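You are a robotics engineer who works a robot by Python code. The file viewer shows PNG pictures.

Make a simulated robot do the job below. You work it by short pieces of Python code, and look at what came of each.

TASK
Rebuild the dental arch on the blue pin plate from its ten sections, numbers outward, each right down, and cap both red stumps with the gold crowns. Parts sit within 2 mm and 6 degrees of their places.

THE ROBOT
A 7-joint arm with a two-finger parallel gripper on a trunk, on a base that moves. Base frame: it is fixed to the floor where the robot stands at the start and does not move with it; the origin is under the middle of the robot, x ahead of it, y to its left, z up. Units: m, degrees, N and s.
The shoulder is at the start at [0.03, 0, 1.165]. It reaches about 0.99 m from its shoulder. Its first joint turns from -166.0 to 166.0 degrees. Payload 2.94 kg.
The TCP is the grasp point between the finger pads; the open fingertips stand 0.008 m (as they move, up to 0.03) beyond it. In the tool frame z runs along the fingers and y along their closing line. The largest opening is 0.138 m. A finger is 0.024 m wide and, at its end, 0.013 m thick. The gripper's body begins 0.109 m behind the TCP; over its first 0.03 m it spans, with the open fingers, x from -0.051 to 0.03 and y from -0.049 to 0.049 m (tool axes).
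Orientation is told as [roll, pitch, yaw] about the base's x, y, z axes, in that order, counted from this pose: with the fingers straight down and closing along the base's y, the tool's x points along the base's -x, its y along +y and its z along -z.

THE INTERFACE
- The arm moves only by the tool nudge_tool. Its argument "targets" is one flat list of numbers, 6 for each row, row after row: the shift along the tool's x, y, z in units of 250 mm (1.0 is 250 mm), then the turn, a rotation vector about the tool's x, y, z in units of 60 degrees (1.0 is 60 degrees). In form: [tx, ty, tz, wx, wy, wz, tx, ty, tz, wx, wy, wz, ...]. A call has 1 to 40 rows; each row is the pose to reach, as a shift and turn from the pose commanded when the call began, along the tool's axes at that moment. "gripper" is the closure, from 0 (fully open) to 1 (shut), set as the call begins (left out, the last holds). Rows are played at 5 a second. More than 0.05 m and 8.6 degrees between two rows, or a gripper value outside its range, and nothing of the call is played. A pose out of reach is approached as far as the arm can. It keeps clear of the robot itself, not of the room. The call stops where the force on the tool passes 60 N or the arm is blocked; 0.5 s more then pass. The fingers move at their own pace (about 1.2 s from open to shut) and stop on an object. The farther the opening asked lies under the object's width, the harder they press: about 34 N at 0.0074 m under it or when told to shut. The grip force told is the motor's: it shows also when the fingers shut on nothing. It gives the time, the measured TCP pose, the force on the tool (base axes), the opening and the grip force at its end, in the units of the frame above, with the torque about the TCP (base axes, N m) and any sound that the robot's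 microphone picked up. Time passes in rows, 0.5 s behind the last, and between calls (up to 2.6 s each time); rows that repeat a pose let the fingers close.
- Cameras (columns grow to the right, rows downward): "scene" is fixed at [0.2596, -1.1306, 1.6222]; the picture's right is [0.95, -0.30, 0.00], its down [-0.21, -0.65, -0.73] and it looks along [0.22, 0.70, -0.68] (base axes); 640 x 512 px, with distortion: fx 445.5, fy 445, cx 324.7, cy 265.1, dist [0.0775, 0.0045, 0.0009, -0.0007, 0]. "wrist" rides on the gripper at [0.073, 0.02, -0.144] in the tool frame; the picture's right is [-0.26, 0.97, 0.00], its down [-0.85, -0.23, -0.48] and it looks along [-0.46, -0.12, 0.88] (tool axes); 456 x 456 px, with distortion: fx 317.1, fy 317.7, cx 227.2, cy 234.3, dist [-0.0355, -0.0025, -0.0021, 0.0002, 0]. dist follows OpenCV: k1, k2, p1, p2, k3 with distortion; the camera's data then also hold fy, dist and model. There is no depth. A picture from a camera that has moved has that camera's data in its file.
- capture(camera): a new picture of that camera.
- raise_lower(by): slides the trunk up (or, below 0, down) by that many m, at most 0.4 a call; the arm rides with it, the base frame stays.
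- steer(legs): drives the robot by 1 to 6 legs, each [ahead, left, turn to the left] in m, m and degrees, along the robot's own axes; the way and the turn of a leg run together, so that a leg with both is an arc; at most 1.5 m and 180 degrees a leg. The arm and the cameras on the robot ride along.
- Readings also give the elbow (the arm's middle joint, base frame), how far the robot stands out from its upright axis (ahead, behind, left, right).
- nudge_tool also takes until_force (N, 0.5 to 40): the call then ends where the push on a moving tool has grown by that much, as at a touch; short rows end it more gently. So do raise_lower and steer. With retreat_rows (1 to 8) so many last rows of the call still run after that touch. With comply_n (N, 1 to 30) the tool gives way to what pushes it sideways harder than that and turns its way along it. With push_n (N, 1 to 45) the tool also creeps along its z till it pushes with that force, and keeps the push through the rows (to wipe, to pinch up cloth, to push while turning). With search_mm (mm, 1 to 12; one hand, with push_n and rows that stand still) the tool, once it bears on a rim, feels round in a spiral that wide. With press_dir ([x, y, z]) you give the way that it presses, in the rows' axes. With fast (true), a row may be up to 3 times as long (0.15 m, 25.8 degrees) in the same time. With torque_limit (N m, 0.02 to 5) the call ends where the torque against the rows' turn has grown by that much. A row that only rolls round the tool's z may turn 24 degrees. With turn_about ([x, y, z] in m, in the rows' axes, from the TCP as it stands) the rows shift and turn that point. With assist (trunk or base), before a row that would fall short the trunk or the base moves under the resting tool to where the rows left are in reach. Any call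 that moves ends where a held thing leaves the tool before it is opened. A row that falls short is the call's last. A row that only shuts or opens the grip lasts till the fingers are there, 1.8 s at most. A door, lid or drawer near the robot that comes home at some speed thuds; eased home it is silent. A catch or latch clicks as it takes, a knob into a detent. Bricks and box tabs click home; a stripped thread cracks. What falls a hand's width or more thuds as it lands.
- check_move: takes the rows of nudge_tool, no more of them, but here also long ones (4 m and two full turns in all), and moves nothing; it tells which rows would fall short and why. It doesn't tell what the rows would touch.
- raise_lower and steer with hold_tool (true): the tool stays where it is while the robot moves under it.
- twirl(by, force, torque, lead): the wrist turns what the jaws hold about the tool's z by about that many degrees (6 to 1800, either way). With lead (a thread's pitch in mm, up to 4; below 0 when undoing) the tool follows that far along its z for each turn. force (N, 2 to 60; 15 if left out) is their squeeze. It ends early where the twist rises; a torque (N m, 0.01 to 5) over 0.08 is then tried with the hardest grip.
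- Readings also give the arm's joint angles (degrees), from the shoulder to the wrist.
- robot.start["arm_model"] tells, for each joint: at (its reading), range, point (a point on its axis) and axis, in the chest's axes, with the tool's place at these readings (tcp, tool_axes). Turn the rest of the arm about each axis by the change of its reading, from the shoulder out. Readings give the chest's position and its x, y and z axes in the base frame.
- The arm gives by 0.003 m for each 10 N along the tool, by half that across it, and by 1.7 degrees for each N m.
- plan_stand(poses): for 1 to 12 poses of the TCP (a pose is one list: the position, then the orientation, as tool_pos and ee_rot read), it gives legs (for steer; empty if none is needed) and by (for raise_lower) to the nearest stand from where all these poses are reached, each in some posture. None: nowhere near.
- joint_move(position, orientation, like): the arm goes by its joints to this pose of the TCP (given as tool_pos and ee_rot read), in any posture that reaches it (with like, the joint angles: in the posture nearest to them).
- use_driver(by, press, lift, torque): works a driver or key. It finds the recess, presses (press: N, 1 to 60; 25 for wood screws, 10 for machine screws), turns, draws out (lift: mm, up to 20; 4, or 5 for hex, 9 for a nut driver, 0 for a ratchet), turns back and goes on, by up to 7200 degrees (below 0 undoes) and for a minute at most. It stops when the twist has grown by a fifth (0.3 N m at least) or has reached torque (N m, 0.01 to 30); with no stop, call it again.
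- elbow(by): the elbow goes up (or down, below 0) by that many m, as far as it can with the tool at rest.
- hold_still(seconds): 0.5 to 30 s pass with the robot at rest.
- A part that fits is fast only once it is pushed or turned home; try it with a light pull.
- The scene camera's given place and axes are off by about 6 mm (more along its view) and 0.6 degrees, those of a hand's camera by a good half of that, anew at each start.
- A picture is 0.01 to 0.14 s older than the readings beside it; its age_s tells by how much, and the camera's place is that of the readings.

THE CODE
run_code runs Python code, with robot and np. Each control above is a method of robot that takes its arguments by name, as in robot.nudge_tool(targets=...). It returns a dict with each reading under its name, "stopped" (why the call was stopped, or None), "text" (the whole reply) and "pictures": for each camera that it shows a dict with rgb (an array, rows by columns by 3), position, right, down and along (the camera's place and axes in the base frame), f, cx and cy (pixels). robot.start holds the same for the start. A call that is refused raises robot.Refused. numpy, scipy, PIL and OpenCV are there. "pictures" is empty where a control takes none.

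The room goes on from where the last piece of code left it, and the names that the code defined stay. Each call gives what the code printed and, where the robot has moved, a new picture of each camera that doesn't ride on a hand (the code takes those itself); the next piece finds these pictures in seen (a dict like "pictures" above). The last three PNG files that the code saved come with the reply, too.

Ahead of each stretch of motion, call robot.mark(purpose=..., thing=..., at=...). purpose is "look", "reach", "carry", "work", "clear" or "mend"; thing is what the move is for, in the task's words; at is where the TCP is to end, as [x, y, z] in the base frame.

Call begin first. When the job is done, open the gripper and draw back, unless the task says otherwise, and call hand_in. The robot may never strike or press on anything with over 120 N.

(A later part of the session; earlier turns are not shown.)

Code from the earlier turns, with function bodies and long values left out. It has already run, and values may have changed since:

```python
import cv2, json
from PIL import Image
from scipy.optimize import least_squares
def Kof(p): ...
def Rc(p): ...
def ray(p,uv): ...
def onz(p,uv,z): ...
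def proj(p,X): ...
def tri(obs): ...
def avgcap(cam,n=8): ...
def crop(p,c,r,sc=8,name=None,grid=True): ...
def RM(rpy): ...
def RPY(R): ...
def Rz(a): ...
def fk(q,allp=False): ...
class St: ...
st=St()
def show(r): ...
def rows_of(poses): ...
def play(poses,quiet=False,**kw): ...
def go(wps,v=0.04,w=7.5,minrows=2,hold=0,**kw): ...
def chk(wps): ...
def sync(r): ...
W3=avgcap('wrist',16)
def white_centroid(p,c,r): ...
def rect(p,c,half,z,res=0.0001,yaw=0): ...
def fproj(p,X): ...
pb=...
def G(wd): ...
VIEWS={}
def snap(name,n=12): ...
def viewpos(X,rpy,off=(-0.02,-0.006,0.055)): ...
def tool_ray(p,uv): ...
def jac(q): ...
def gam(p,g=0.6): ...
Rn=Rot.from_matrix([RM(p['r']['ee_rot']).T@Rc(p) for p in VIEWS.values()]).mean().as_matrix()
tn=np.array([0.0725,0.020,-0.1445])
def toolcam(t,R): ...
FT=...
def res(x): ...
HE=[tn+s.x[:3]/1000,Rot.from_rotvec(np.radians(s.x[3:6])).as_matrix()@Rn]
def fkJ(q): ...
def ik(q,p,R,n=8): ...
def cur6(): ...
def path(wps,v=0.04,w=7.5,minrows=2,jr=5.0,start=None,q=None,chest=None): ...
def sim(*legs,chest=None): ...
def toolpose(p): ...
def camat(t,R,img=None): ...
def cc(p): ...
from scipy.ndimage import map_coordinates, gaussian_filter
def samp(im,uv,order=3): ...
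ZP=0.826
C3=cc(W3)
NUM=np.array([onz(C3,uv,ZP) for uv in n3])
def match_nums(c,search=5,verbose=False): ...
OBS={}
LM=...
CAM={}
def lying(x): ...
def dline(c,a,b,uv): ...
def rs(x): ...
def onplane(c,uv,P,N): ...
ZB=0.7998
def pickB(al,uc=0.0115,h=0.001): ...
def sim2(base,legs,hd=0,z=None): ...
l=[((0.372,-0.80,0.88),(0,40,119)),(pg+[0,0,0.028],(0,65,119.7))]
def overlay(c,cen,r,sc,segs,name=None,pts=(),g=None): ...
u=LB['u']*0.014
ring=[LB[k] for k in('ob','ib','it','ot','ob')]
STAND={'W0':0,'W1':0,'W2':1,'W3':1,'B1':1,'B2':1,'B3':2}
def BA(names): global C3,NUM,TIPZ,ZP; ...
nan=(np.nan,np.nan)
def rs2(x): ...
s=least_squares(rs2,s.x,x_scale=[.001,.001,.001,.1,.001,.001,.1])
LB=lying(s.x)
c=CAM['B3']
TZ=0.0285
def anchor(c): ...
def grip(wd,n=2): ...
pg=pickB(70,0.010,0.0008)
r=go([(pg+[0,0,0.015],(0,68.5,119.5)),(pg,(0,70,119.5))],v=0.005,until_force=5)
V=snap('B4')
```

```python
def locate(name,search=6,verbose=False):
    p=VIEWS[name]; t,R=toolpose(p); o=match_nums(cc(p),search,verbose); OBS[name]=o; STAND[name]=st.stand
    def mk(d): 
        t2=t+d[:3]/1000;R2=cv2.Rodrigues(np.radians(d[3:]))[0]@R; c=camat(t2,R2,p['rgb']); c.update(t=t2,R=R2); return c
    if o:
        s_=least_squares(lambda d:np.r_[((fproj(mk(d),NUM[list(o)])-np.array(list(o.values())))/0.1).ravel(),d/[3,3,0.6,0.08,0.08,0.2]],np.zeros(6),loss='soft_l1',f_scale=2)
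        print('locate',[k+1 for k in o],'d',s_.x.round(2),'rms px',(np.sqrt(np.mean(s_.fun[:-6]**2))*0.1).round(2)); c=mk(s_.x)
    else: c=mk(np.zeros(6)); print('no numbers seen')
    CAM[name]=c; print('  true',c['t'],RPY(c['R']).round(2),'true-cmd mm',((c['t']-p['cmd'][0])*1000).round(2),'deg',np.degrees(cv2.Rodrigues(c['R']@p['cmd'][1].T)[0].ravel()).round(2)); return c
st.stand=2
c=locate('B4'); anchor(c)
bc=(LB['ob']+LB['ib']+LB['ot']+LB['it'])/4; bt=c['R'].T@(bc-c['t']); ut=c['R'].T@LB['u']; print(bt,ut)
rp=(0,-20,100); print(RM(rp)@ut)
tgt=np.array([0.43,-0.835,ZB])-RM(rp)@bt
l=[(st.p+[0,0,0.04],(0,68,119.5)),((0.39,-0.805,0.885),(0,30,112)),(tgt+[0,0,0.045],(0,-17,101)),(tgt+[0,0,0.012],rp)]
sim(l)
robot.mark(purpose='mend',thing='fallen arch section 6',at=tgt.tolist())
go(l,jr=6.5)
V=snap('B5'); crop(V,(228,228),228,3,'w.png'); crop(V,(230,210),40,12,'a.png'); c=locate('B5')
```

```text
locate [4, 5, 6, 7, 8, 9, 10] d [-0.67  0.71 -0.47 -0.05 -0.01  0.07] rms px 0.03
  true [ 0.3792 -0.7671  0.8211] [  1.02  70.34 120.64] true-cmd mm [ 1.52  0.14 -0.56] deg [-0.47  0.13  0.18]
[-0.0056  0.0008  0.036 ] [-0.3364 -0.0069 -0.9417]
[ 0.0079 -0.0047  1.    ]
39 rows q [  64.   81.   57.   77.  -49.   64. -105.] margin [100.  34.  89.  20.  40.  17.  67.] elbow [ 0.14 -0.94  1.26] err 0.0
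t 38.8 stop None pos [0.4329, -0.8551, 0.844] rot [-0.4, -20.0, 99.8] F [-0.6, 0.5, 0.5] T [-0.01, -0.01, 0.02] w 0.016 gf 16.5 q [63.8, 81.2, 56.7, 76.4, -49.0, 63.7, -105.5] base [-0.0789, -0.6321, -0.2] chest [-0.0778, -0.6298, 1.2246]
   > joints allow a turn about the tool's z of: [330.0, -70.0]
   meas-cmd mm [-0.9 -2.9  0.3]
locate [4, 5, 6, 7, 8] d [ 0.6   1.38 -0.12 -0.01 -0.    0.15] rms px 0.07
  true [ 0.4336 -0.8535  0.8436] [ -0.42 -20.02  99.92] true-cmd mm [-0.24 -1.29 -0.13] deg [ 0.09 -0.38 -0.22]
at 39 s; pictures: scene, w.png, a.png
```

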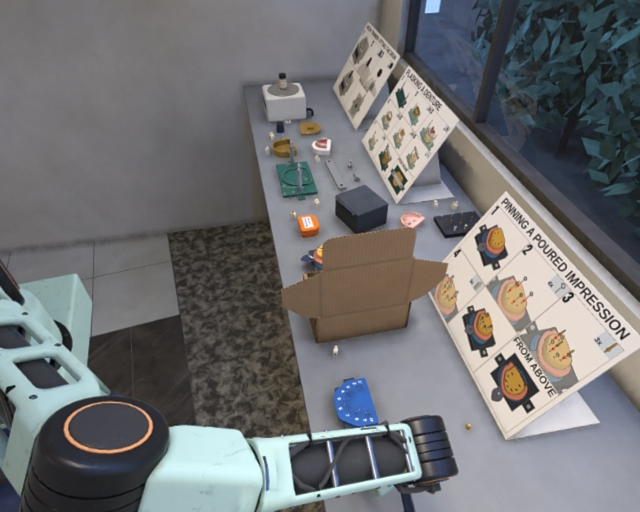

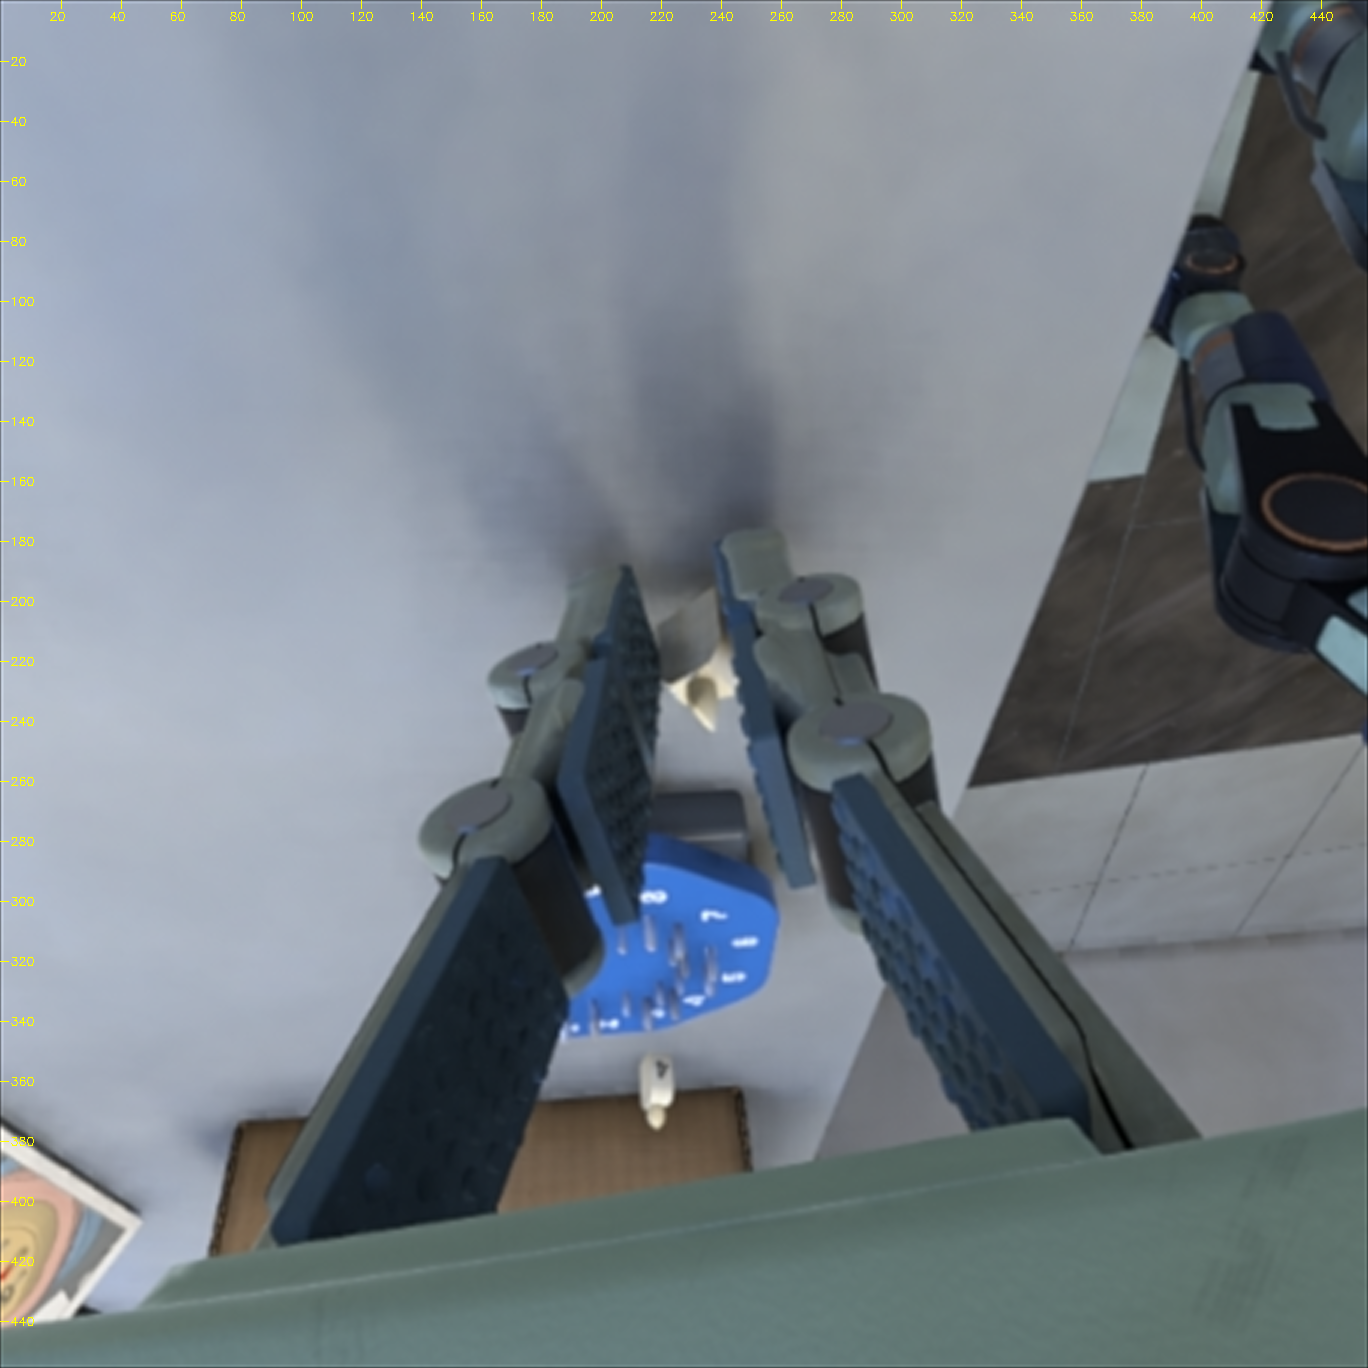

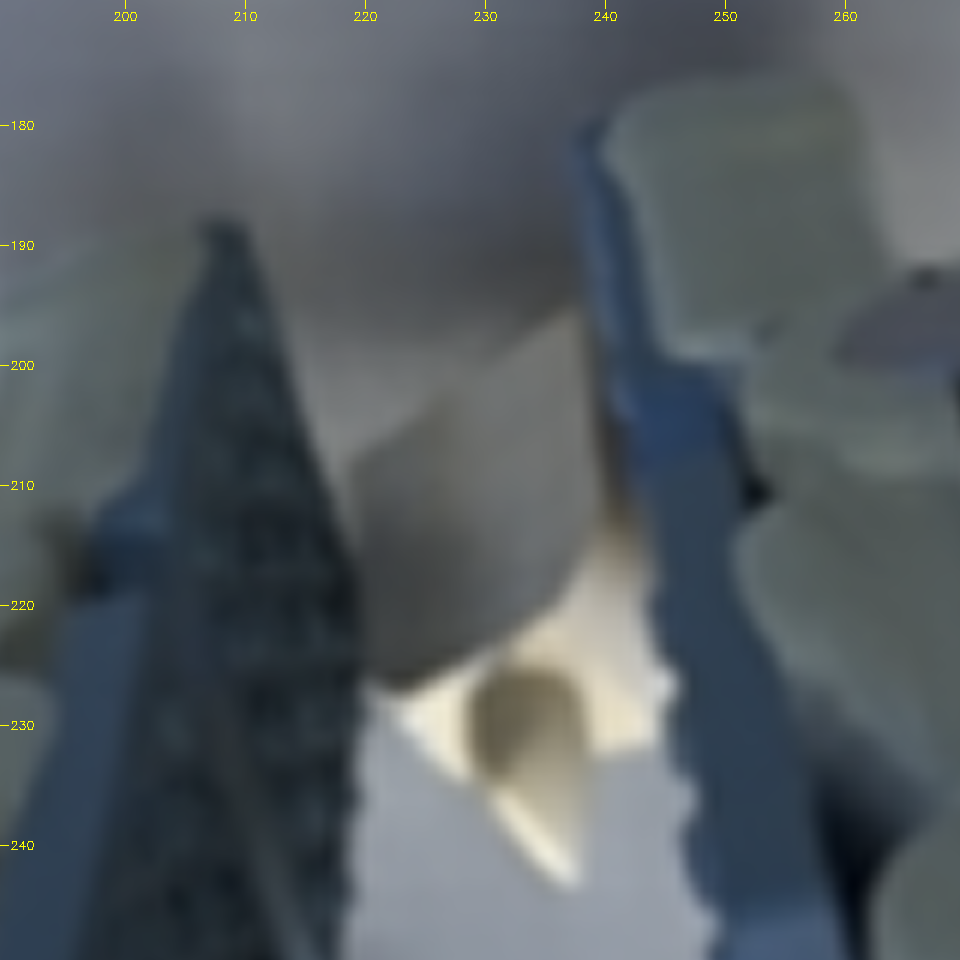

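```python
anchor(c)
tgt=st.p.copy(); tgt[2]=ZB-(st.R@bt)[2]+0.0001
r=go([(tgt,cur6()[3:])],v=0.004,until_force=4)
grip(0.029)
B6=st.p+st.R@bt; print(B6)
def grasp_pos(base,R,xo=0.0,ug=0.0105): return np.array([base[0],base[1],base[2]+ug])-R@np.array([xo,0,TZ])
rp=(0,0,113)
go([(grasp_pos(B6,RM(rp),0.004,0.0112),rp)],w=3)
V=snap('B6'); crop(V,(228,228),228,3,'w.png'); crop(V,(230,200),40,12,'a.png'); c=locate('B6')
```

```text
t 40.2 stop None pos [0.4325, -0.8529, 0.8315] rot [-0.5, -20.0, 99.8] F [-0.6, 1.0, -0.1] T [0.01, -0.02, -0.03] w 0.016 gf 16.2 q [63.4, 82.2, 55.9, 76.0, -49.4, 62.8, -105.6] base [-0.0789, -0.6321, -0.2] chest [-0.0778, -0.6297, 1.2246]
   > joints allow a turn about the tool's z of: [330.0, -70.0]
   meas-cmd mm [-1.1  0.6 -0.3]
t 41.4 stop None pos [0.4326, -0.8528, 0.8318] rot [-0.5, -20.0, 99.8] F [0.9, 0.9, 0.6] T [-0.01, 0.0, -0.04] w 0.0293 gf 0.0 q [63.3, 82.2, 56.0, 76.0, -49.4, 62.8, -105.6] base [-0.0789, -0.6321, -0.2] chest [-0.0778, -0.6296, 1.2246]
   > mean force: [0.03, 0.1, 0.5]
   > joints allow a turn about the tool's z of: [330.0, -70.0]
   meas-cmd mm [-1.   0.7 -0. ]
[ 0.43   -0.8362  0.7999]
t 44.0 stop None pos [0.4293, -0.8321, 0.8397] rot [0.1, -0.2, 113.1] F [0.5, 0.4, -0.2] T [0.01, 0.0, 0.01] w 0.0297 gf 0.0 q [56.2, 69.2, 47.9, 95.1, -66.4, 49.2, -91.5] base [-0.0789, -0.6321, -0.2] chest [-0.0777, -0.6296, 1.2246]
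   > joints allow a turn about the tool's z of: [350.0, -80.0]
   meas-cmd mm [0.8 0.4 0.1]
locate [4, 5, 6, 7] d [-1.4   0.68  0.25  0.02 -0.01 -0.04] rms px 0.04
  true [ 0.4283 -0.8309  0.8399] [  0.15  -0.18 113.03] true-cmd mm [-0.15  1.64  0.3 ] deg [0.11 0.21 0.03]
at 44 s; pictures: scene, w.png, a.png
```

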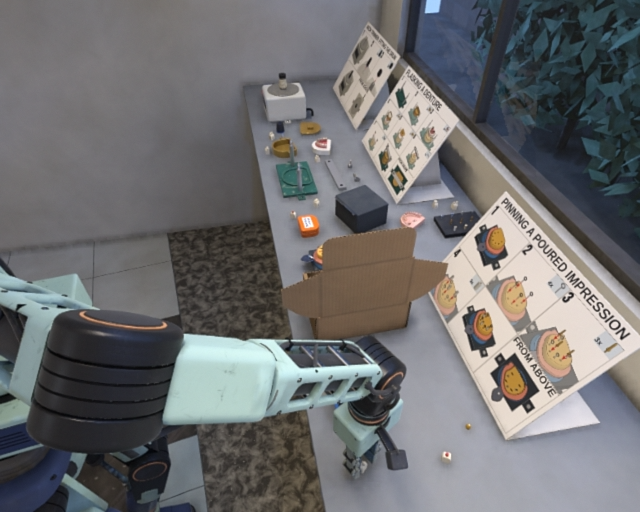

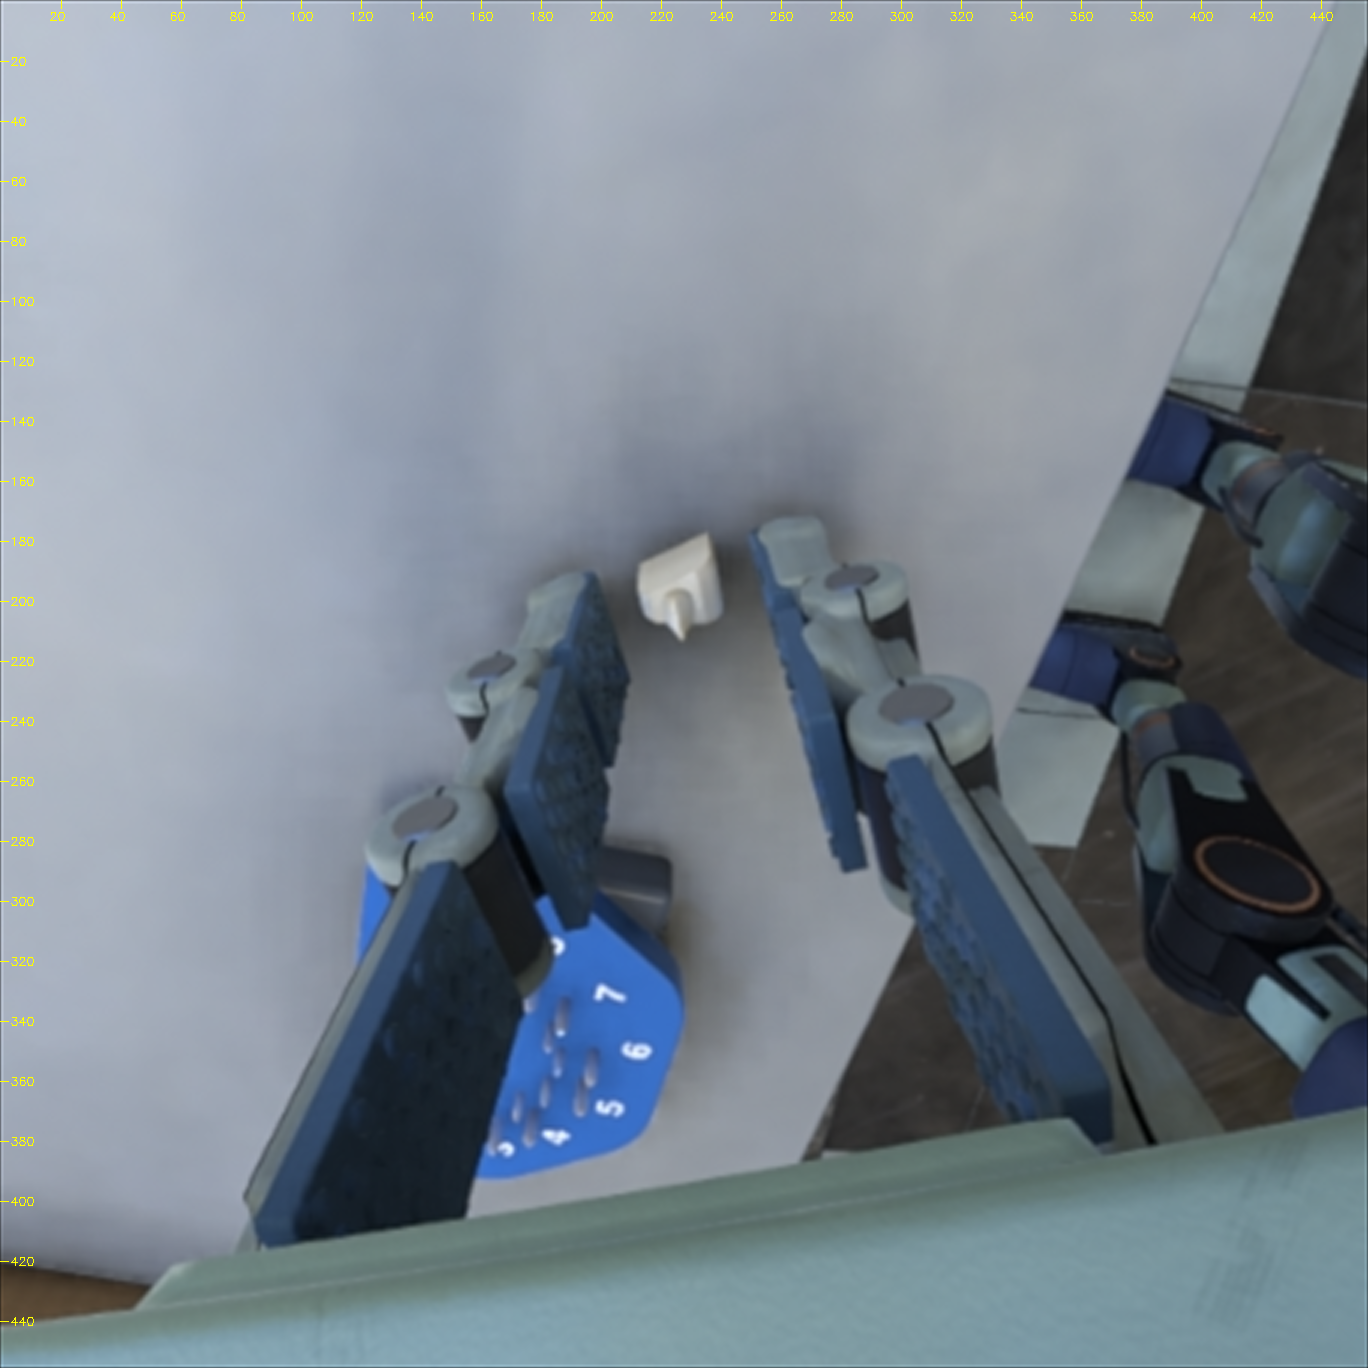

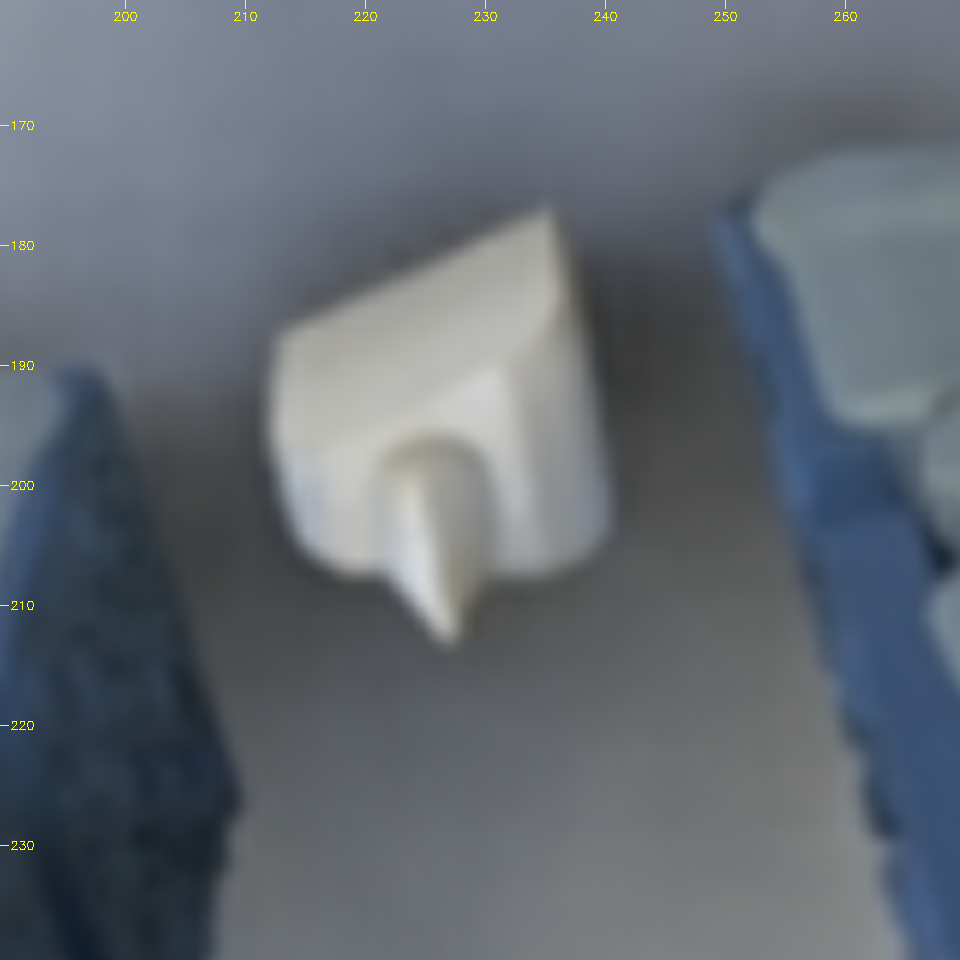

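```python
BA(['W0','W1','W2','W3','B1','B2','B3','B4','B5','B6'])
PIN=np.zeros((10,2,3))
for k in range(10):
    for j in range(2):
        a,b=pb[k+1][j]; X=np.array([0.45-(b-600)*1e-4,-0.72-(a-600)*1e-4,0.829]); PIN[k,j]=onz(CAM['W3'],fproj(W3,X)[0],ZP)
def pinsegs(H=(0.0095,0.007)): return [[PIN[k,j],PIN[k,j]+[0,0,H[j]]] for k in range(10) for j in range(2)]
polys={'W3':[(222,258),(224,200),(262,176),(290,175),(306,185),(320,203),(329,230),(331,245)],'B3':[(20,312),(92,220),(112,232),(132,258),(122,280),(125,292),(110,310),(72,327),(45,323)],'B4':[(2,275),(72,197),(92,208),(106,240),(98,266),(80,288),(45,305),(2,305)],'B2':[(80,240),(120,240),(122,267),(80,265)],'B6':[(178,328),(195,328),(201,350),(198,372),(180,376),(170,372),(168,362)]}
from scipy.special import erf
data=[]
for k,pl in polys.items():
    m=np.zeros((456,456),np.uint8); cv2.fillPoly(m,[np.array(pl,np.int32)],1); yy,xx=np.nonzero(m); im=VIEWS[k]['rgb'].astype(float)
    data.append((k,np.c_[xx,yy].astype(float),(im[...,2]-im[...,0])[yy,xx],im[yy,xx]))
def pinmodel(c,uv,P,H,Rr,sg):
    out=np.ones(len(uv));ao=np.zeros(len(uv))
    for k in range(10):
        for j in range(2):
            a,b=fproj(c,np.array([P[k,j],P[k,j]+[0,0,H[j]]])); sc=317/((P[k,j]-c['position'])@c['along'])
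            t=np.clip((uv-a)@(b-a)/((b-a)@(b-a)),0,1); d=np.linalg.norm(uv-a-t[:,None]*(b-a),axis=1); rr=Rr[j]*sc
            out*=1-0.5*(erf((rr-d)/sg/1.414)+erf((rr+d)/sg/1.414))
            ao+=Rr[j]*1000*np.exp(-np.linalg.norm(uv-a,axis=1)/sc/0.004)
    return 1-out,ao
def rs(x):
    P=PIN.copy();P[...,:2]+=x[:40].reshape(10,2,2)/1000;e=[]
    for k,uv,val,rgb in data:
        m,ao=pinmodel(CAM[k],uv,P,x[40:42]/1000,x[42:44]/1000,x[44]); A=np.c_[m,1-m,(1-m)*ao,(1-m)*uv[:,0],(1-m)*uv[:,1]]
        e.append(val-A@np.linalg.lstsq(A,val,rcond=None)[0])
    return np.concatenate(e)
s=least_squares(rs,np.r_[np.zeros(40),8.5,6,1.3,1,1.0],max_nfev=15); print(s.x.round(2),s.fun.std())
PIN[...,:2]+=s.x[:40].reshape(10,2,2)/1000; PH=s.x[40:42]/1000
overlay(CAM['B4'],(65,250),65,9,pinsegs(PH),'a.png'); overlay(CAM['W3'],(278,215),(60,45),10,pinsegs(PH),'b.png'); overlay(CAM['B1'],(300,275),(35,25),14,pinsegs(PH),'c.png')
for k in range(10):
    m=PIN[k].mean(0);d=PIN[k,0]-PIN[k,1];e=NUM[k]-m
    print(k+1,m[:2],round(np.linalg.norm(d)*1000,2),round(np.degrees(np.arctan2(d[1],d[0]))%360,1),round(np.linalg.norm(e)*1000,2),round(np.degrees(np.arctan2(e[1],e[0]))%360,1))
```

```text
he [-3.47 -2.35  3.59 -0.01 -0.04  0.03 11.76  0.38  7.72 28.39 28.7 ] sd [0.26 0.22 0.54 0.06 0.06 0.06 0.08 0.12 0.45 0.56 0.62] ZP 0.8261659508362111 rms 0.5584128373135496
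[[ 0.4564 -0.7801  0.8061]
 [ 0.4308 -0.5457  0.8019]
 [ 0.3868 -0.7989  0.7989]] [[-0.6105 -0.2123 -0.0531]
 [-0.844   0.3512 -0.0143]]
{'W0': [0.29, 0.03, 0.22, 0.03, -0.06, 0.04], 'W1': [-0.31, -0.04, -0.06, 0.0, 0.06, -0.05], 'W2': [0.0, 0.22, 0.05, 0.02, -0.01, 0.03], 'W3': [0.31, -0.03, -0.39, 0.01, 0.03, -0.03], 'B1': [-0.59, -0.23, -0.33, -0.06, -0.01, 0.03], 'B2': [0.29, 0.03, 0.29, 0.07, 0.0, -0.06], 'B3': [-0.69, -1.24, 0.15, 0.03, 0.03, -0.09], 'B4': [0.15, 0.44, -0.48, -0.04, -0.0, 0.05], 'B5': [1.2, 0.4, 0.14, -0.02, -0.02, 0.04], 'B6': [-0.46, 0.09, 0.36, 0.03, -0.02, -0.01]}
[ 0.15  0.08 -0.07 -0.11  0.57  0.04 -0.04  0.08 -0.11 -0.   -0.42  0.08  0.32 -0.05 -0.21 -0.12  0.1  -0.09 -0.1  -0.17  0.02 -0.04 -0.39  0.02  0.09 -0.05
 -0.27  0.1  -0.08  0.17 -0.25  0.01  0.18  0.07 -0.01 -0.07  0.17  0.14  0.39 -0.12  8.09  6.34  1.43  0.95  1.36] 12.396403595362589
1 [ 0.4831 -0.6964] 7.09 96.3 13.7 89.8
2 [ 0.473  -0.6969] 7.4 81.4 13.89 98.7
3 [ 0.4594 -0.6999] 8.02 131.8 13.78 105.7
4 [ 0.45   -0.7042] 6.77 118.7 13.55 124.6
5 [ 0.4414 -0.7138] 8.26 183.5 14.09 144.2
6 [ 0.4395 -0.7242] 7.15 182.0 13.8 188.6
7 [ 0.4448 -0.7359] 8.37 255.3 13.15 216.0
8 [ 0.4545 -0.7438] 8.44 206.1 13.75 243.7
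9 [ 0.4675 -0.7496] 7.81 271.4 13.88 249.2
10 [ 0.4769 -0.7523] 7.31 239.5 13.89 260.2
at 44 s; pictures: a.png, b.png, c.png
```

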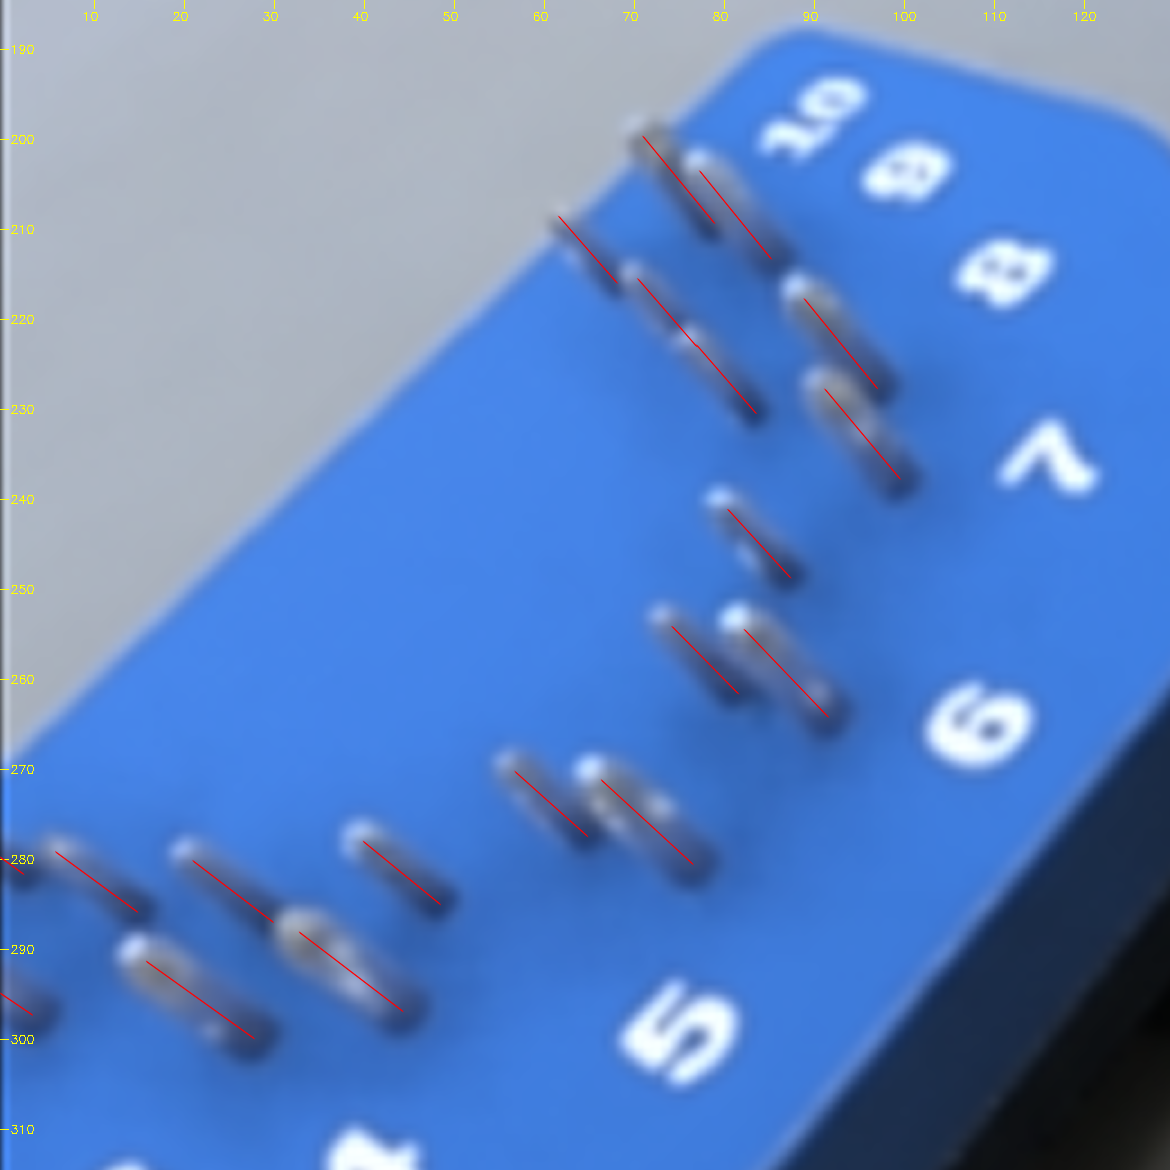

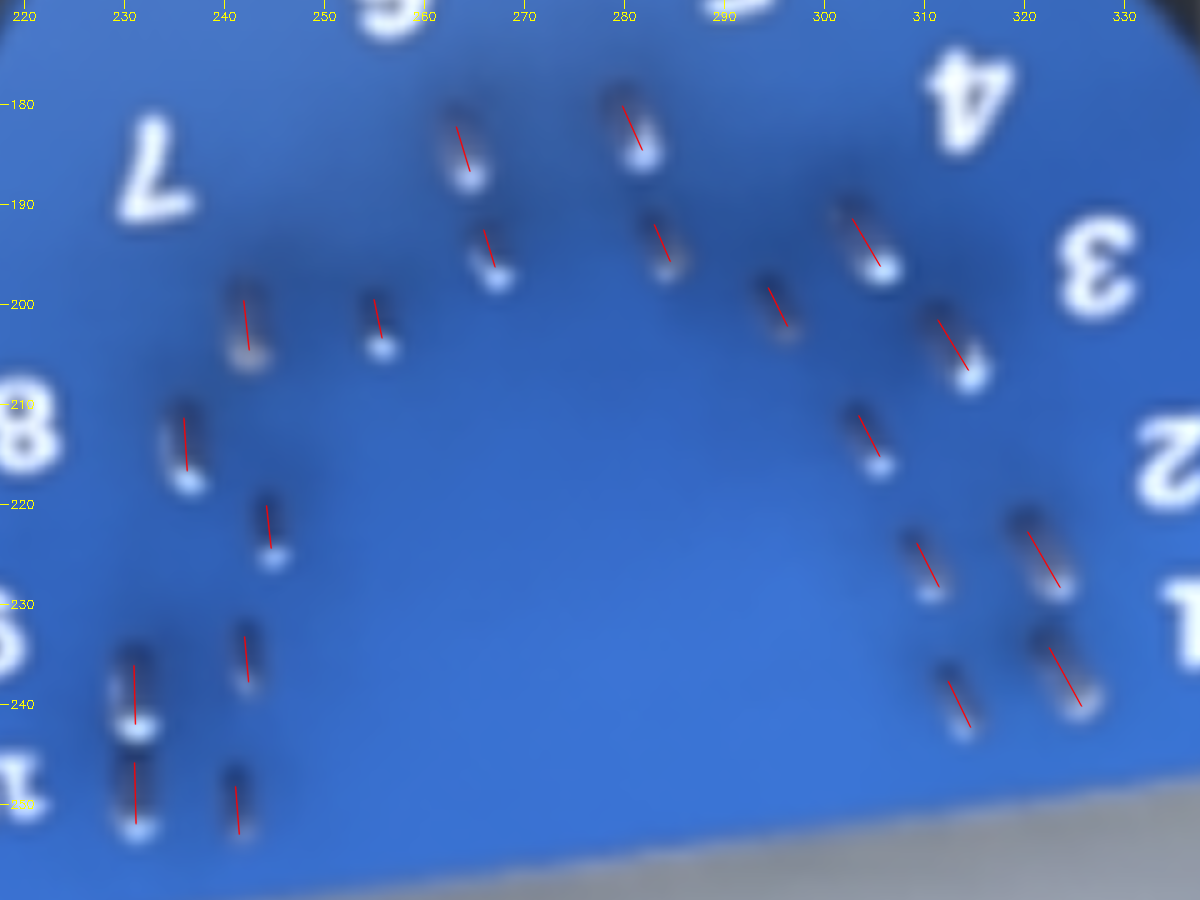

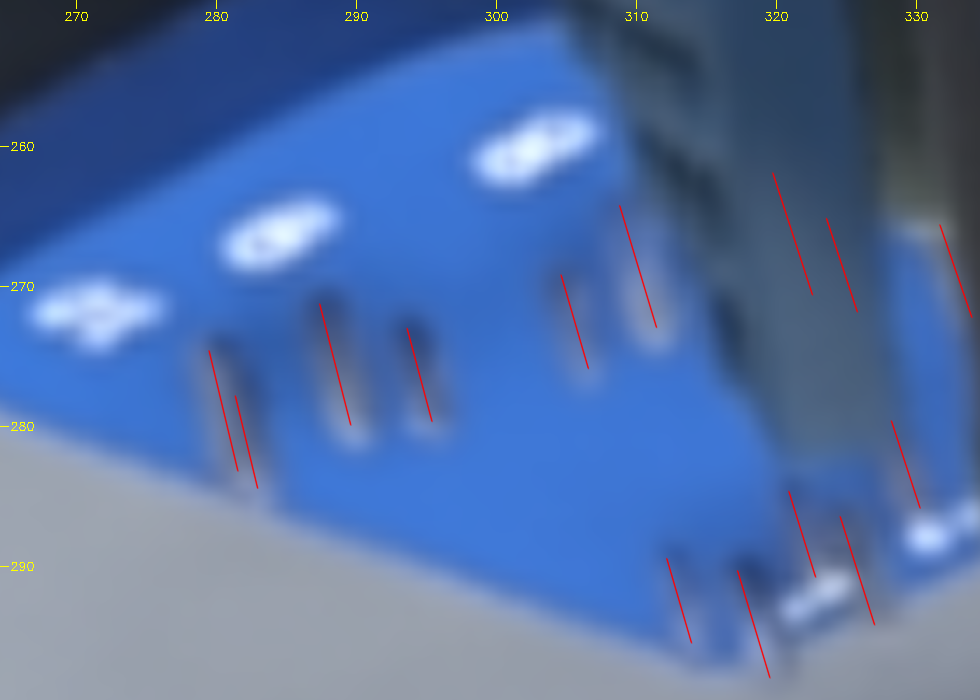

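```python
c3=CAM['W3']
# plate frame from its outline
def edgepts(c,a,b,z,n=12,half=0.003,ch=lambda im:im[...,2].astype(float)-im[...,0]):
    a,b=onz(c,a,z),onz(c,b,z); d=(b-a)/np.linalg.norm(b-a); nn=np.cross(d,[0,0,1]); im=ch(c['rgb']); out=[]
    ts=np.linspace(-half,half,61)
    for f in np.linspace(0,1,n):
        X=a+(b-a)*f; v=samp(im,fproj(c,X+ts[:,None]*nn)); g=np.abs(np.gradient(v))**2; out.append(X+nn*(g@ts)/g.sum())
    return np.array(out)
eb=edgepts(c3,(222,263.3),(338,247),ZP); el=edgepts(c3,(349.5,200),(348.5,238),ZP); er=edgepts(c3,(200.5,225),(206.5,255),ZP)
for e in (eb,el,er):
    d=np.linalg.svd(e-e.mean(0))[2][0]; print(e.mean(0),np.degrees(np.arctan2(d[1],d[0])))
d=np.linalg.svd(eb-eb.mean(0))[2][0]; PY=np.degrees(np.arctan2(d[1],d[0]))%180-90; RP=Rz(PY)
PO=(el.mean(0)+er.mean(0))/2; PO=PO+RP[:,0]*((eb.mean(0)-PO)@RP[:,0]); print(PY,PO)
NB=[]
for k in range(10):
    im=rect(c3,NUM[k],0.0055,ZP,0.00005,PY)[...,0].astype(float); m=im>(np.median(im)+0.5*(im.max()-np.median(im))); yy,xx=np.nonzero(m); n=im.shape[0]
    cx=((xx.min()+xx.max())/2-n/2)*0.00005; cy=((yy.min()+yy.max())/2-n/2)*0.00005; NB.append(NUM[k]+RP@[-cy,-cx,0]); print(k+1,round(cx*1e3,2),round(cy*1e3,2),np.ptp(xx)*0.05,np.ptp(yy)*0.05)
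NB=np.array(NB)
toP=lambda X:((X-PO)@RP)[...,:2]*1000
pp=toP(PIN); nb=toP(NB); print(np.c_[pp[:,0],pp[:,1],nb].round(2))
def curve(kind,x):
    if kind=='ell':
        t=np.linspace(-1.7,1.7,3001); C=np.c_[x[0]+x[3]*(1-np.cos(t)),x[2]*np.sin(t)]
    elif kind=='pow':
        t=np.linspace(-1.25,1.25,3001); C=np.c_[x[0]+x[2]*np.abs(t)**x[3],28*t]
    elif kind=='poly':
        t=np.linspace(-1.25,1.25,3001); C=np.c_[x[0]+x[2]*t**2+x[3]*t**4,28*t]
    elif kind=='cat':
        t=np.linspace(-1.25,1.25,3001); C=np.c_[x[0]+x[2]*(np.cosh(t*x[3])-1),28*t]
    C[:,1]+=x[1]; C=C@Rz(x[6])[:2,:2].T
    T=np.gradient(C,axis=0);ds=np.linalg.norm(T,axis=1);T/=ds[:,None];S=np.cumsum(ds);S-=S[1500]; return C,T,np.c_[-T[:,1],T[:,0]],S
def sr(cv,X):
    C,T,N,S=cv;i=np.argmin(((X[:,None]-C)**2).sum(-1),1);return S[i]+((X-C[i])*T[i]).sum(1),((X-C[i])*N[i]).sum(1),i
FIT={}
for kind,x0 in (('ell',[30,55]),('pow',[40,2.5]),('poly',[25,15]),('cat',[7,2.6])):
    def rs(x):
        cv=curve(kind,x); return np.r_[sr(cv,pp[:,0])[1]-x[4],sr(cv,pp[:,1])[1]+x[4],sr(cv,nb)[1]-x[5],x[6]*0.3]
    s=least_squares(rs,[-50,0]+x0+[3.5,13.8,0.01]); print(kind,s.x.round(2),s.fun.std().round(3)); print(s.fun[:30].reshape(3,10).round(2)); cv=curve(kind,s.x); FIT[kind]=cv
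    sn=sr(cv,nb)[0]; print(np.array([sn,sr(cv,pp[:,0])[0]-sn,sr(cv,pp[:,1])[0]-sn]).round(2))
```

```text
[ 0.4915 -0.7245  0.8262] 83.96606577401005
[ 0.4763 -0.6743  0.8262] -6.567499988714464
[ 0.466  -0.7727  0.8262] -5.645653056030642
-6.033934225989952 [ 0.4914 -0.7257  0.8262]
1 0.12 -0.3 4.1000000000000005 6.75
2 -0.05 -0.08 4.45 6.5
3 -0.18 -0.08 4.4 6.7
4 -0.25 -0.2 4.8500000000000005 6.3500000000000005
5 0.18 -0.02 4.5 6.5
6 0.08 -0.18 4.7 6.300000000000001
7 -0.02 0.55 4.3 6.550000000000001
8 0.0 -0.08 4.65 6.5
9 -0.02 0.02 4.5 6.6000000000000005
10 -0.05 -0.05 7.15 5.25
[[-12.02  31.68 -10.51  24.75 -12.37  41.72]
 [-21.15  30.38 -21.48  22.99 -24.77  40.17]
 [-37.45  24.93 -31.5   19.54 -39.51  35.21]
 [-45.27  19.77 -41.42  14.2  -51.97  27.53]
 [-55.02   5.92 -46.88   7.28 -63.15  13.42]
 [-55.31  -4.46 -48.23  -3.45 -64.95  -7.53]
 [-45.9  -19.17 -44.64 -10.9  -55.58 -23.81]
 [-38.35 -24.15 -31.2  -19.67 -39.46 -34.81]
 [-20.67 -30.19 -21.67 -22.45 -24.73 -39.72]
 [-13.07 -31.33 -10.05 -24.67 -12.42 -41.81]]
ell [-52.37   0.08  28.3   46.97   3.53  13.7   -0.15] 0.141
[[ 0.01 -0.01  0.08 -0.04 -0.07 -0.06  0.13  0.06 -0.06 -0.04]
 [ 0.06 -0.09 -0.26  0.28 -0.04 -0.11  0.39 -0.02 -0.34  0.15]
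 [-0.12  0.15  0.06  0.03  0.03 -0.15 -0.04 -0.07 -0.07  0.18]]
[[ 54.01  43.48  30.77  19.66   7.74  -4.41 -16.28 -30.92 -43.62 -54.15]
 [ -0.39   1.34  -2.23   0.23  -2.93   0.48  -3.12   3.2   -1.78   1.4 ]
 [  0.6   -0.55   0.85  -0.32   1.45  -0.27   1.75  -1.28   0.86  -1.07]]
pow [-51.46   0.04  37.55   3.16   3.57  13.64  -0.28] 0.428
[[-0.47  0.4   0.32 -0.56  0.23  0.39 -0.37  0.29  0.3  -0.45]
 [-0.43  0.48  0.25 -0.2  -0.39  0.39 -0.33  0.55  0.23 -0.48]
 [-0.66  0.72  0.54 -0.43 -0.21  0.23 -0.67  0.46  0.48 -0.44]]
[[ 55.92  44.18  30.28  19.02   8.83  -5.9  -16.07 -30.57 -44.47 -56.23]
 [ -1.75   0.94  -1.8    0.77  -3.64   1.44  -3.35   2.82  -1.35   2.88]
 [ -1.77  -1.29   1.71   0.82  -0.65   1.98   1.29  -2.04   1.68   1.44]]
poly [-51.86   0.07  13.47  24.61   3.55  13.67  -0.17] 0.345
[[-0.42  0.38  0.29 -0.43  0.15  0.24 -0.28  0.23  0.28 -0.37]
 [-0.41  0.41  0.16 -0.1  -0.24  0.18 -0.13  0.43  0.16 -0.41]
 [-0.63  0.64  0.44 -0.33 -0.07  0.13 -0.53  0.32  0.41 -0.37]]
[[ 55.75  44.05  30.31  19.22   8.5   -5.15 -16.17 -30.46 -44.2  -55.9 ]
 [ -1.65   1.    -1.85   0.6   -3.49   1.02  -3.17   2.84  -1.44   2.74]
 [ -1.59  -1.19   1.62   0.45   0.1    0.95   1.63  -2.     1.52   1.2 ]]
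cat [-51.96   0.08   2.98   3.33   3.54  13.68  -0.14] 0.273
[[-0.3   0.35  0.18 -0.4   0.14  0.2  -0.25  0.11  0.26 -0.26]
 [-0.3   0.34  0.02 -0.07 -0.15  0.14 -0.02  0.28  0.08 -0.29]
 [-0.51  0.58  0.31 -0.31  0.01  0.1  -0.46  0.17  0.34 -0.24]]
[[ 55.52  43.88  30.34  19.39   8.32  -4.89 -16.28 -30.45 -43.98 -55.6 ]
 [ -1.47   1.12  -1.87   0.46  -3.36   0.85  -3.06   2.85  -1.56   2.55]
 [ -1.29  -0.99   1.57   0.15   0.44   0.59   1.86  -1.96   1.3    0.87]]
at 44 s; pictures: none, as the robot has not moved
```

```python
cv=FIT['ell']; SN=sr(cv,nb)[0]
CUT=np.array([59.05,49.1,38.0,23.7,15.55,0,-8.8,-23.7,-38.0,-49.1,-59.05])
def arch(s_):
    C,T,N,S=cv; p=np.array([np.interp(s_,S,C[:,0]),np.interp(s_,S,C[:,1]),0]); n=np.array([np.interp(s_,S,N[:,0]),np.interp(s_,S,N[:,1]),0])
    return PO+RP@p/1000,RP@n
def slot(k):
    p,n=arch((CUT[k-1]+CUT[k])/2); return p,np.degrees(np.arctan2(n[1],n[0]))%360
SH=dict(r=7.4,hw=13.5,r2=6.4,h2=16.5,r3=4.2,h3=18.3,gap=0.5)
def secmesh(k,sh=None,ns=None):
    # local frame: x outward, z up, origin on the arch line at the section's middle
    h=sh or SH; p0,a0=slot(k); R=Rz(a0); ns=ns or (4 if k in(3,5,7,8) else 2)
    prof=np.array([(h['r'],0),(h['r'],h['hw']),(h['r2'],h['h2']),(h['r3'],h['h3']),(-h['r3'],h['h3']),(-h['r2'],h['h2']),(-h['r'],h['hw']),(-h['r'],0)])/1000
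    Vv=[];mid=[]
    for s_ in np.linspace(CUT[k-1]-h['gap']/2,CUT[k]+h['gap']/2,ns+1):
        p,n=arch(s_); Vv.append([R.T@(p-p0+n*r)+[0,0,z] for r,z in prof]); mid.append(R.T@(p-p0))
    return np.array(Vv),np.array(mid)
def hitbox(O,D,lo,hi):
    with np.errstate(divide='ignore',invalid='ignore'): t0=(np.array(lo)-O)/D;t1=(np.array(hi)-O)/D
    return np.maximum(np.minimum(t0,t1).max(1),0)<=np.maximum(t0,t1).min(1)
def edge_samples(k,t,R,c,wd=None,step=0.0006,mar=0.001,occ=None):
    Vv,mid=secmesh(k); n=len(Vv); cam=R.T@(c['position']-t); F={}
    for i in range(n-1):
        cen=(mid[i]+mid[i+1])/2+[0,0,0.009]
        for j in range(8):
            q=np.array([Vv[i,j],Vv[i,(j+1)%8],Vv[i+1,(j+1)%8],Vv[i+1,j]]); nn=np.cross(q[2]-q[0],q[3]-q[1]); nn*=np.sign(nn@(q.mean(0)-cen))/np.linalg.norm(nn); d=cam-q.mean(0); F[i,j]=nn@d/np.linalg.norm(d)
    E=[]
    for i,ii,o in((0,0,1),(n-1,n-2,n-2)):
        nn=np.cross(Vv[i,0]-Vv[i,7],[0,0,1]); nn*=np.sign(nn@(mid[i]-mid[o]))/np.linalg.norm(nn); d=cam-mid[i]; f=nn@d/np.linalg.norm(d)
        for j in range(8):
            if (f>0 or F[ii,j]>0) and not (0<f<0.1) and not(f>0 and 0<F[ii,j]<0.15): E.append(((i,j),(i,(j+1)%8)))
    for i in range(n-1):
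        for j in range(8):
            if (F[i,j]>0)!=(F[i,(j-1)%8]>0): E.append(((i,j),(i+1,j)))
            if i and (F[i,j]>0)!=(F[i-1,j]>0): E.append(((i,j),(i,(j+1)%8)))
    A=[];B=[];Fr=[]
    for a,b in E:
        m=max(1,int(np.linalg.norm(Vv[a]-Vv[b])/step))
        for f in (np.arange(m)+0.5)/m: A.append(a[0]*8+a[1]);B.append(b[0]*8+b[1]);Fr.append(f)
    A=np.array(A);B=np.array(B);Fr=np.array(Fr)[:,None];VV=Vv.reshape(-1,3);X=VV[A]*(1-Fr)+VV[B]*Fr;D=cam-X; ok=np.ones(len(X),bool)
    w_=np.linalg.norm(mid[0]-mid[-1]); tr=0.0052 if k in(1,10) else 0.0045; fr=max(0,1-2*0.0038/w_)
    ax=np.array([[np.interp(u,np.linspace(-1,1,n),mid[:,d]) for d in(0,1)] for u in np.linspace(-fr,fr,5)])
    for z in np.linspace(0.0184,0.027,8):
        Y=X[:,:2]+D[:,:2]*((z-X[:,2])/D[:,2])[:,None]; ok&=np.linalg.norm(Y[:,None]-ax,axis=2).min(1)>tr
    XW=X@R.T+t
    if wd is not None:
        O=(XW-c['t'])@c['R']; Dd=HE[0]-O
        for sg in(1,-1):
            for y0,y1,z1 in((0,0.013,TZ),(0,0.024,TZ-0.03)):
                ys=sorted([sg*(wd/2+y0-mar),sg*(wd/2+y1+mar)]); ok&=~hitbox(O,Dd,(-0.012-mar,ys[0],-0.1),(0.012+mar,ys[1],z1+mar))
    if occ is not None: ok&=occ(XW)
    d2=fproj(c,VV[B]@R.T+t)-fproj(c,VV[A]@R.T+t); L=np.linalg.norm(d2,axis=1); wt=np.sqrt(L/np.linalg.norm(VV[B]-VV[A],axis=1)*step); d2/=L[:,None]
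    return A[ok],B[ok],Fr[ok],np.c_[-d2[:,1],d2[:,0]][ok],wt[ok]
from scipy.ndimage import spline_filter
def lum(c):
    if 'lum' not in c: c['lum']=spline_filter(gaussian_filter((c['rgb'].astype(float)@[0.45,0.45,0.1]/255)**GAM,0.4))
    return c['lum']
GAM=1.6
def sl(c,uv): return map_coordinates(lum(c),[uv[...,1],uv[...,0]],order=3,prefilter=False,mode='nearest')
def find_edges(c,uv,nn,rad=1.6):
    ts=np.arange(-rad-0.5,rad+0.51,0.05); v=sl(c,uv[:,None]+ts[None,:,None]*nn[:,None]); g=np.abs(v[:,20:]-v[:,:-20]); ts=ts[10:-10]
    i=g.argmax(1); ok=(i>0)&(i<len(ts)-1); gm=g.max(1)/(v.mean(1)+0.03)
    return uv+ts[i][:,None]*nn,ok*np.clip(gm/0.2,0,1)
def fit_generic(k,views,x0,fn,prior=None,iters=5,rad=1.6):
    # fn(x,i) -> (t,R,shape) for view i ; views: (cam,opening,occ)
    x=np.array(x0,float)
    for it in range(iters):
        ob=[]
        for i,(c,wd,occ) in enumerate(views):
            t,R,sh=fn(x,i); A,B,Fr,nn,wt=edge_samples(k,t,R,c,wd,occ=occ); VV=secmesh(k,sh)[0].reshape(-1,3)@R.T+t
            e,q=find_edges(c,fproj(c,VV[A]*(1-Fr)+VV[B]*Fr),nn,rad if it<iters-2 else 1.1); ob.append((A,B,Fr,nn,wt*q,e))
        def rs(x):
            out=[]
            for i,((c,wd,occ),(A,B,Fr,nn,wt,e)) in enumerate(zip(views,ob)):
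                t,R,sh=fn(x,i); VV=secmesh(k,sh)[0].reshape(-1,3)@R.T+t; out.append(((fproj(c,VV[A]*(1-Fr)+VV[B]*Fr)-e)*nn).sum(1)*wt)
            return np.concatenate(out+([prior(x)] if prior else []))
        s_=least_squares(rs,x,loss='soft_l1',f_scale=0.25); x=s_.x
    wts=np.concatenate([o[4] for o in ob]); return x,np.sqrt((s_.fun[:len(wts)]**2).sum()/(wts**2).sum()),(wts**2).sum(),0.4*np.sqrt(np.diag(np.linalg.pinv(s_.jac.T@s_.jac)))
def wire(k,t,R,sh=None):
    Vv=secmesh(k,sh)[0]@R.T+t; return [np.r_[Vv[0],Vv[0][:1]],np.r_[Vv[-1],Vv[-1][:1]]]+[Vv[:,j] for j in(0,1,6,7)]
def drawfit(k,t,R,c,wd=None,r=24,sc=14,g=0.8,occ=None):
    A,B,Fr,nn,wt=edge_samples(k,t,R,c,wd,occ=occ); VV=secmesh(k)[0].reshape(-1,3)@R.T+t; cen=fproj(c,t+R@[0,0,0.012])[0]
    o=crop(gam(c,g),cen,r,sc); x0=np.array([int(round(cen[0]-r)),int(round(cen[1]-r))])
    for u in (fproj(c,VV[A]*(1-Fr)+VV[B]*Fr)-x0)*sc+(sc-1)/2: cv2.circle(o,tuple((u*16).round().astype(int).tolist()),22,(255,0,0),-1,cv2.LINE_AA,4)
    return o
for k in range(1,11): print(k,slot(k),(secmesh(k)[0][[0,-1]][:,[0,7],:2]*1000).round(1).ravel())
th=0.47; mid=LB['n']*np.cos(th/2)+np.array([0,0,np.sin(th/2)]); RL=np.c_[mid,np.cross(LB['u'],mid),LB['u']]
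keys=list(SH); sh0=np.array([SH[k] for k in keys])
def fn(x,i):
    sh=dict(zip(keys,x[12:]))
    if i<2: return np.r_[x[3*i:3*i+2]/1000,ZB],Rz(x[3*i+2]),sh
    return bc+x[6:9]/1000,cv2.Rodrigues(np.radians(x[9:12]))[0]@RL,sh
vs=[(CAM['W3'],None,None),(CAM['B6'],0.0295,None),(CAM['B2'],None,None),(CAM['B3'],0.027,None)]
a,b=onz(CAM['B6'],(235.3,176.7),ZB),onz(CAM['B6'],(212.5,187.5),ZB); print(a,b,np.degrees(np.arctan2(*(a-b)[[1,0]])))
m=(a+b)/2+Rz(113)@[0.0042,0,0]
x,e,n,sd=fit_generic(6,vs,np.r_[446.8,-831.2,213,m[0]*1e3,m[1]*1e3,203,np.zeros(6),sh0],fn,lambda x:(x[12:]-sh0)*0.5,iters=7,rad=2); print(x.round(2),e,n,sd.round(2))
SH0=dict(SH); SH.update(fn(x,0)[2]); XB=x
ims=[drawfit(6,*fn(x,i)[:2],vs[i][0],vs[i][1]) for i in range(4)]; Image.fromarray(np.vstack([np.hstack(ims[:2]),np.hstack(ims[2:])])).save('a.png')
```

```text
1 (array([ 0.4831, -0.6965,  0.8262]), np.float64(88.22730564555012)) [ 7.2 -5.2 -7.5 -4.3  7.2  5.2 -7.5  4.3]
2 (array([ 0.4726, -0.6969,  0.8262]), np.float64(96.43916499952493)) [ 7.2 -5.8 -7.6 -4.7  7.2  5.9 -7.6  4.7]
3 (array([ 0.4602, -0.6996,  0.8262]), np.float64(108.38864794384656)) [ 6.9 -7.8 -7.8 -6.   6.8  8.  -7.8  5.8]
4 (array([ 0.4501, -0.7043,  0.8262]), np.float64(123.33934242826254)) [ 7.2 -4.6 -7.6 -3.1  7.1  4.7 -7.6  2.9]
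5 (array([ 0.4418, -0.7127,  0.8262]), np.float64(149.21573428200915)) [ 5.8 -9.7 -8.3 -5.1  5.3 10.3 -8.3  4.3]
6 (array([ 0.4394, -0.7244,  0.8262]), np.float64(188.3063929740976)) [ 6.7 -5.9 -7.7 -2.4  6.8  5.7 -7.7  2.5]
7 (array([ 0.4443, -0.735 ,  0.8262]), np.float64(218.32588212954525)) [ 6.1 -9.2 -8.1 -5.   6.5  8.7 -8.   5.6]
8 (array([ 0.4554, -0.7444,  0.8262]), np.float64(239.26586154217694)) [ 6.8 -8.  -7.8 -5.8  6.9  7.8 -7.8  6. ]
9 (array([ 0.4669, -0.7496,  0.8262]), np.float64(251.2152314993544)) [ 7.2 -5.9 -7.6 -4.7  7.2  5.8 -7.6  4.7]
10 (array([ 0.4771, -0.7523,  0.8262]), np.float64(259.42687845997375)) [ 7.2 -5.2 -7.5 -4.3  7.2  5.2 -7.5  4.3]
[ 0.4261 -0.8433  0.7998] [ 0.4387 -0.8348  0.7998] -145.96672687873894
[ 446.93 -830.53  211.69  430.49 -835.3   201.84   -0.25   -0.23    0.22    0.77   -0.29   -0.18    7.4    13.69    6.46   16.45    4.52   18.65    0.64] 0.27279257024885706 314.22407226065434 [0.09 0.09 0.79 0.05 0.07 0.51 0.07 0.07 0.1  0.5  0.46 0.41 0.03 0.35 0.17 0.31 0.36 0.16 0.1 ]
at 44 s; pictures: a.png
```

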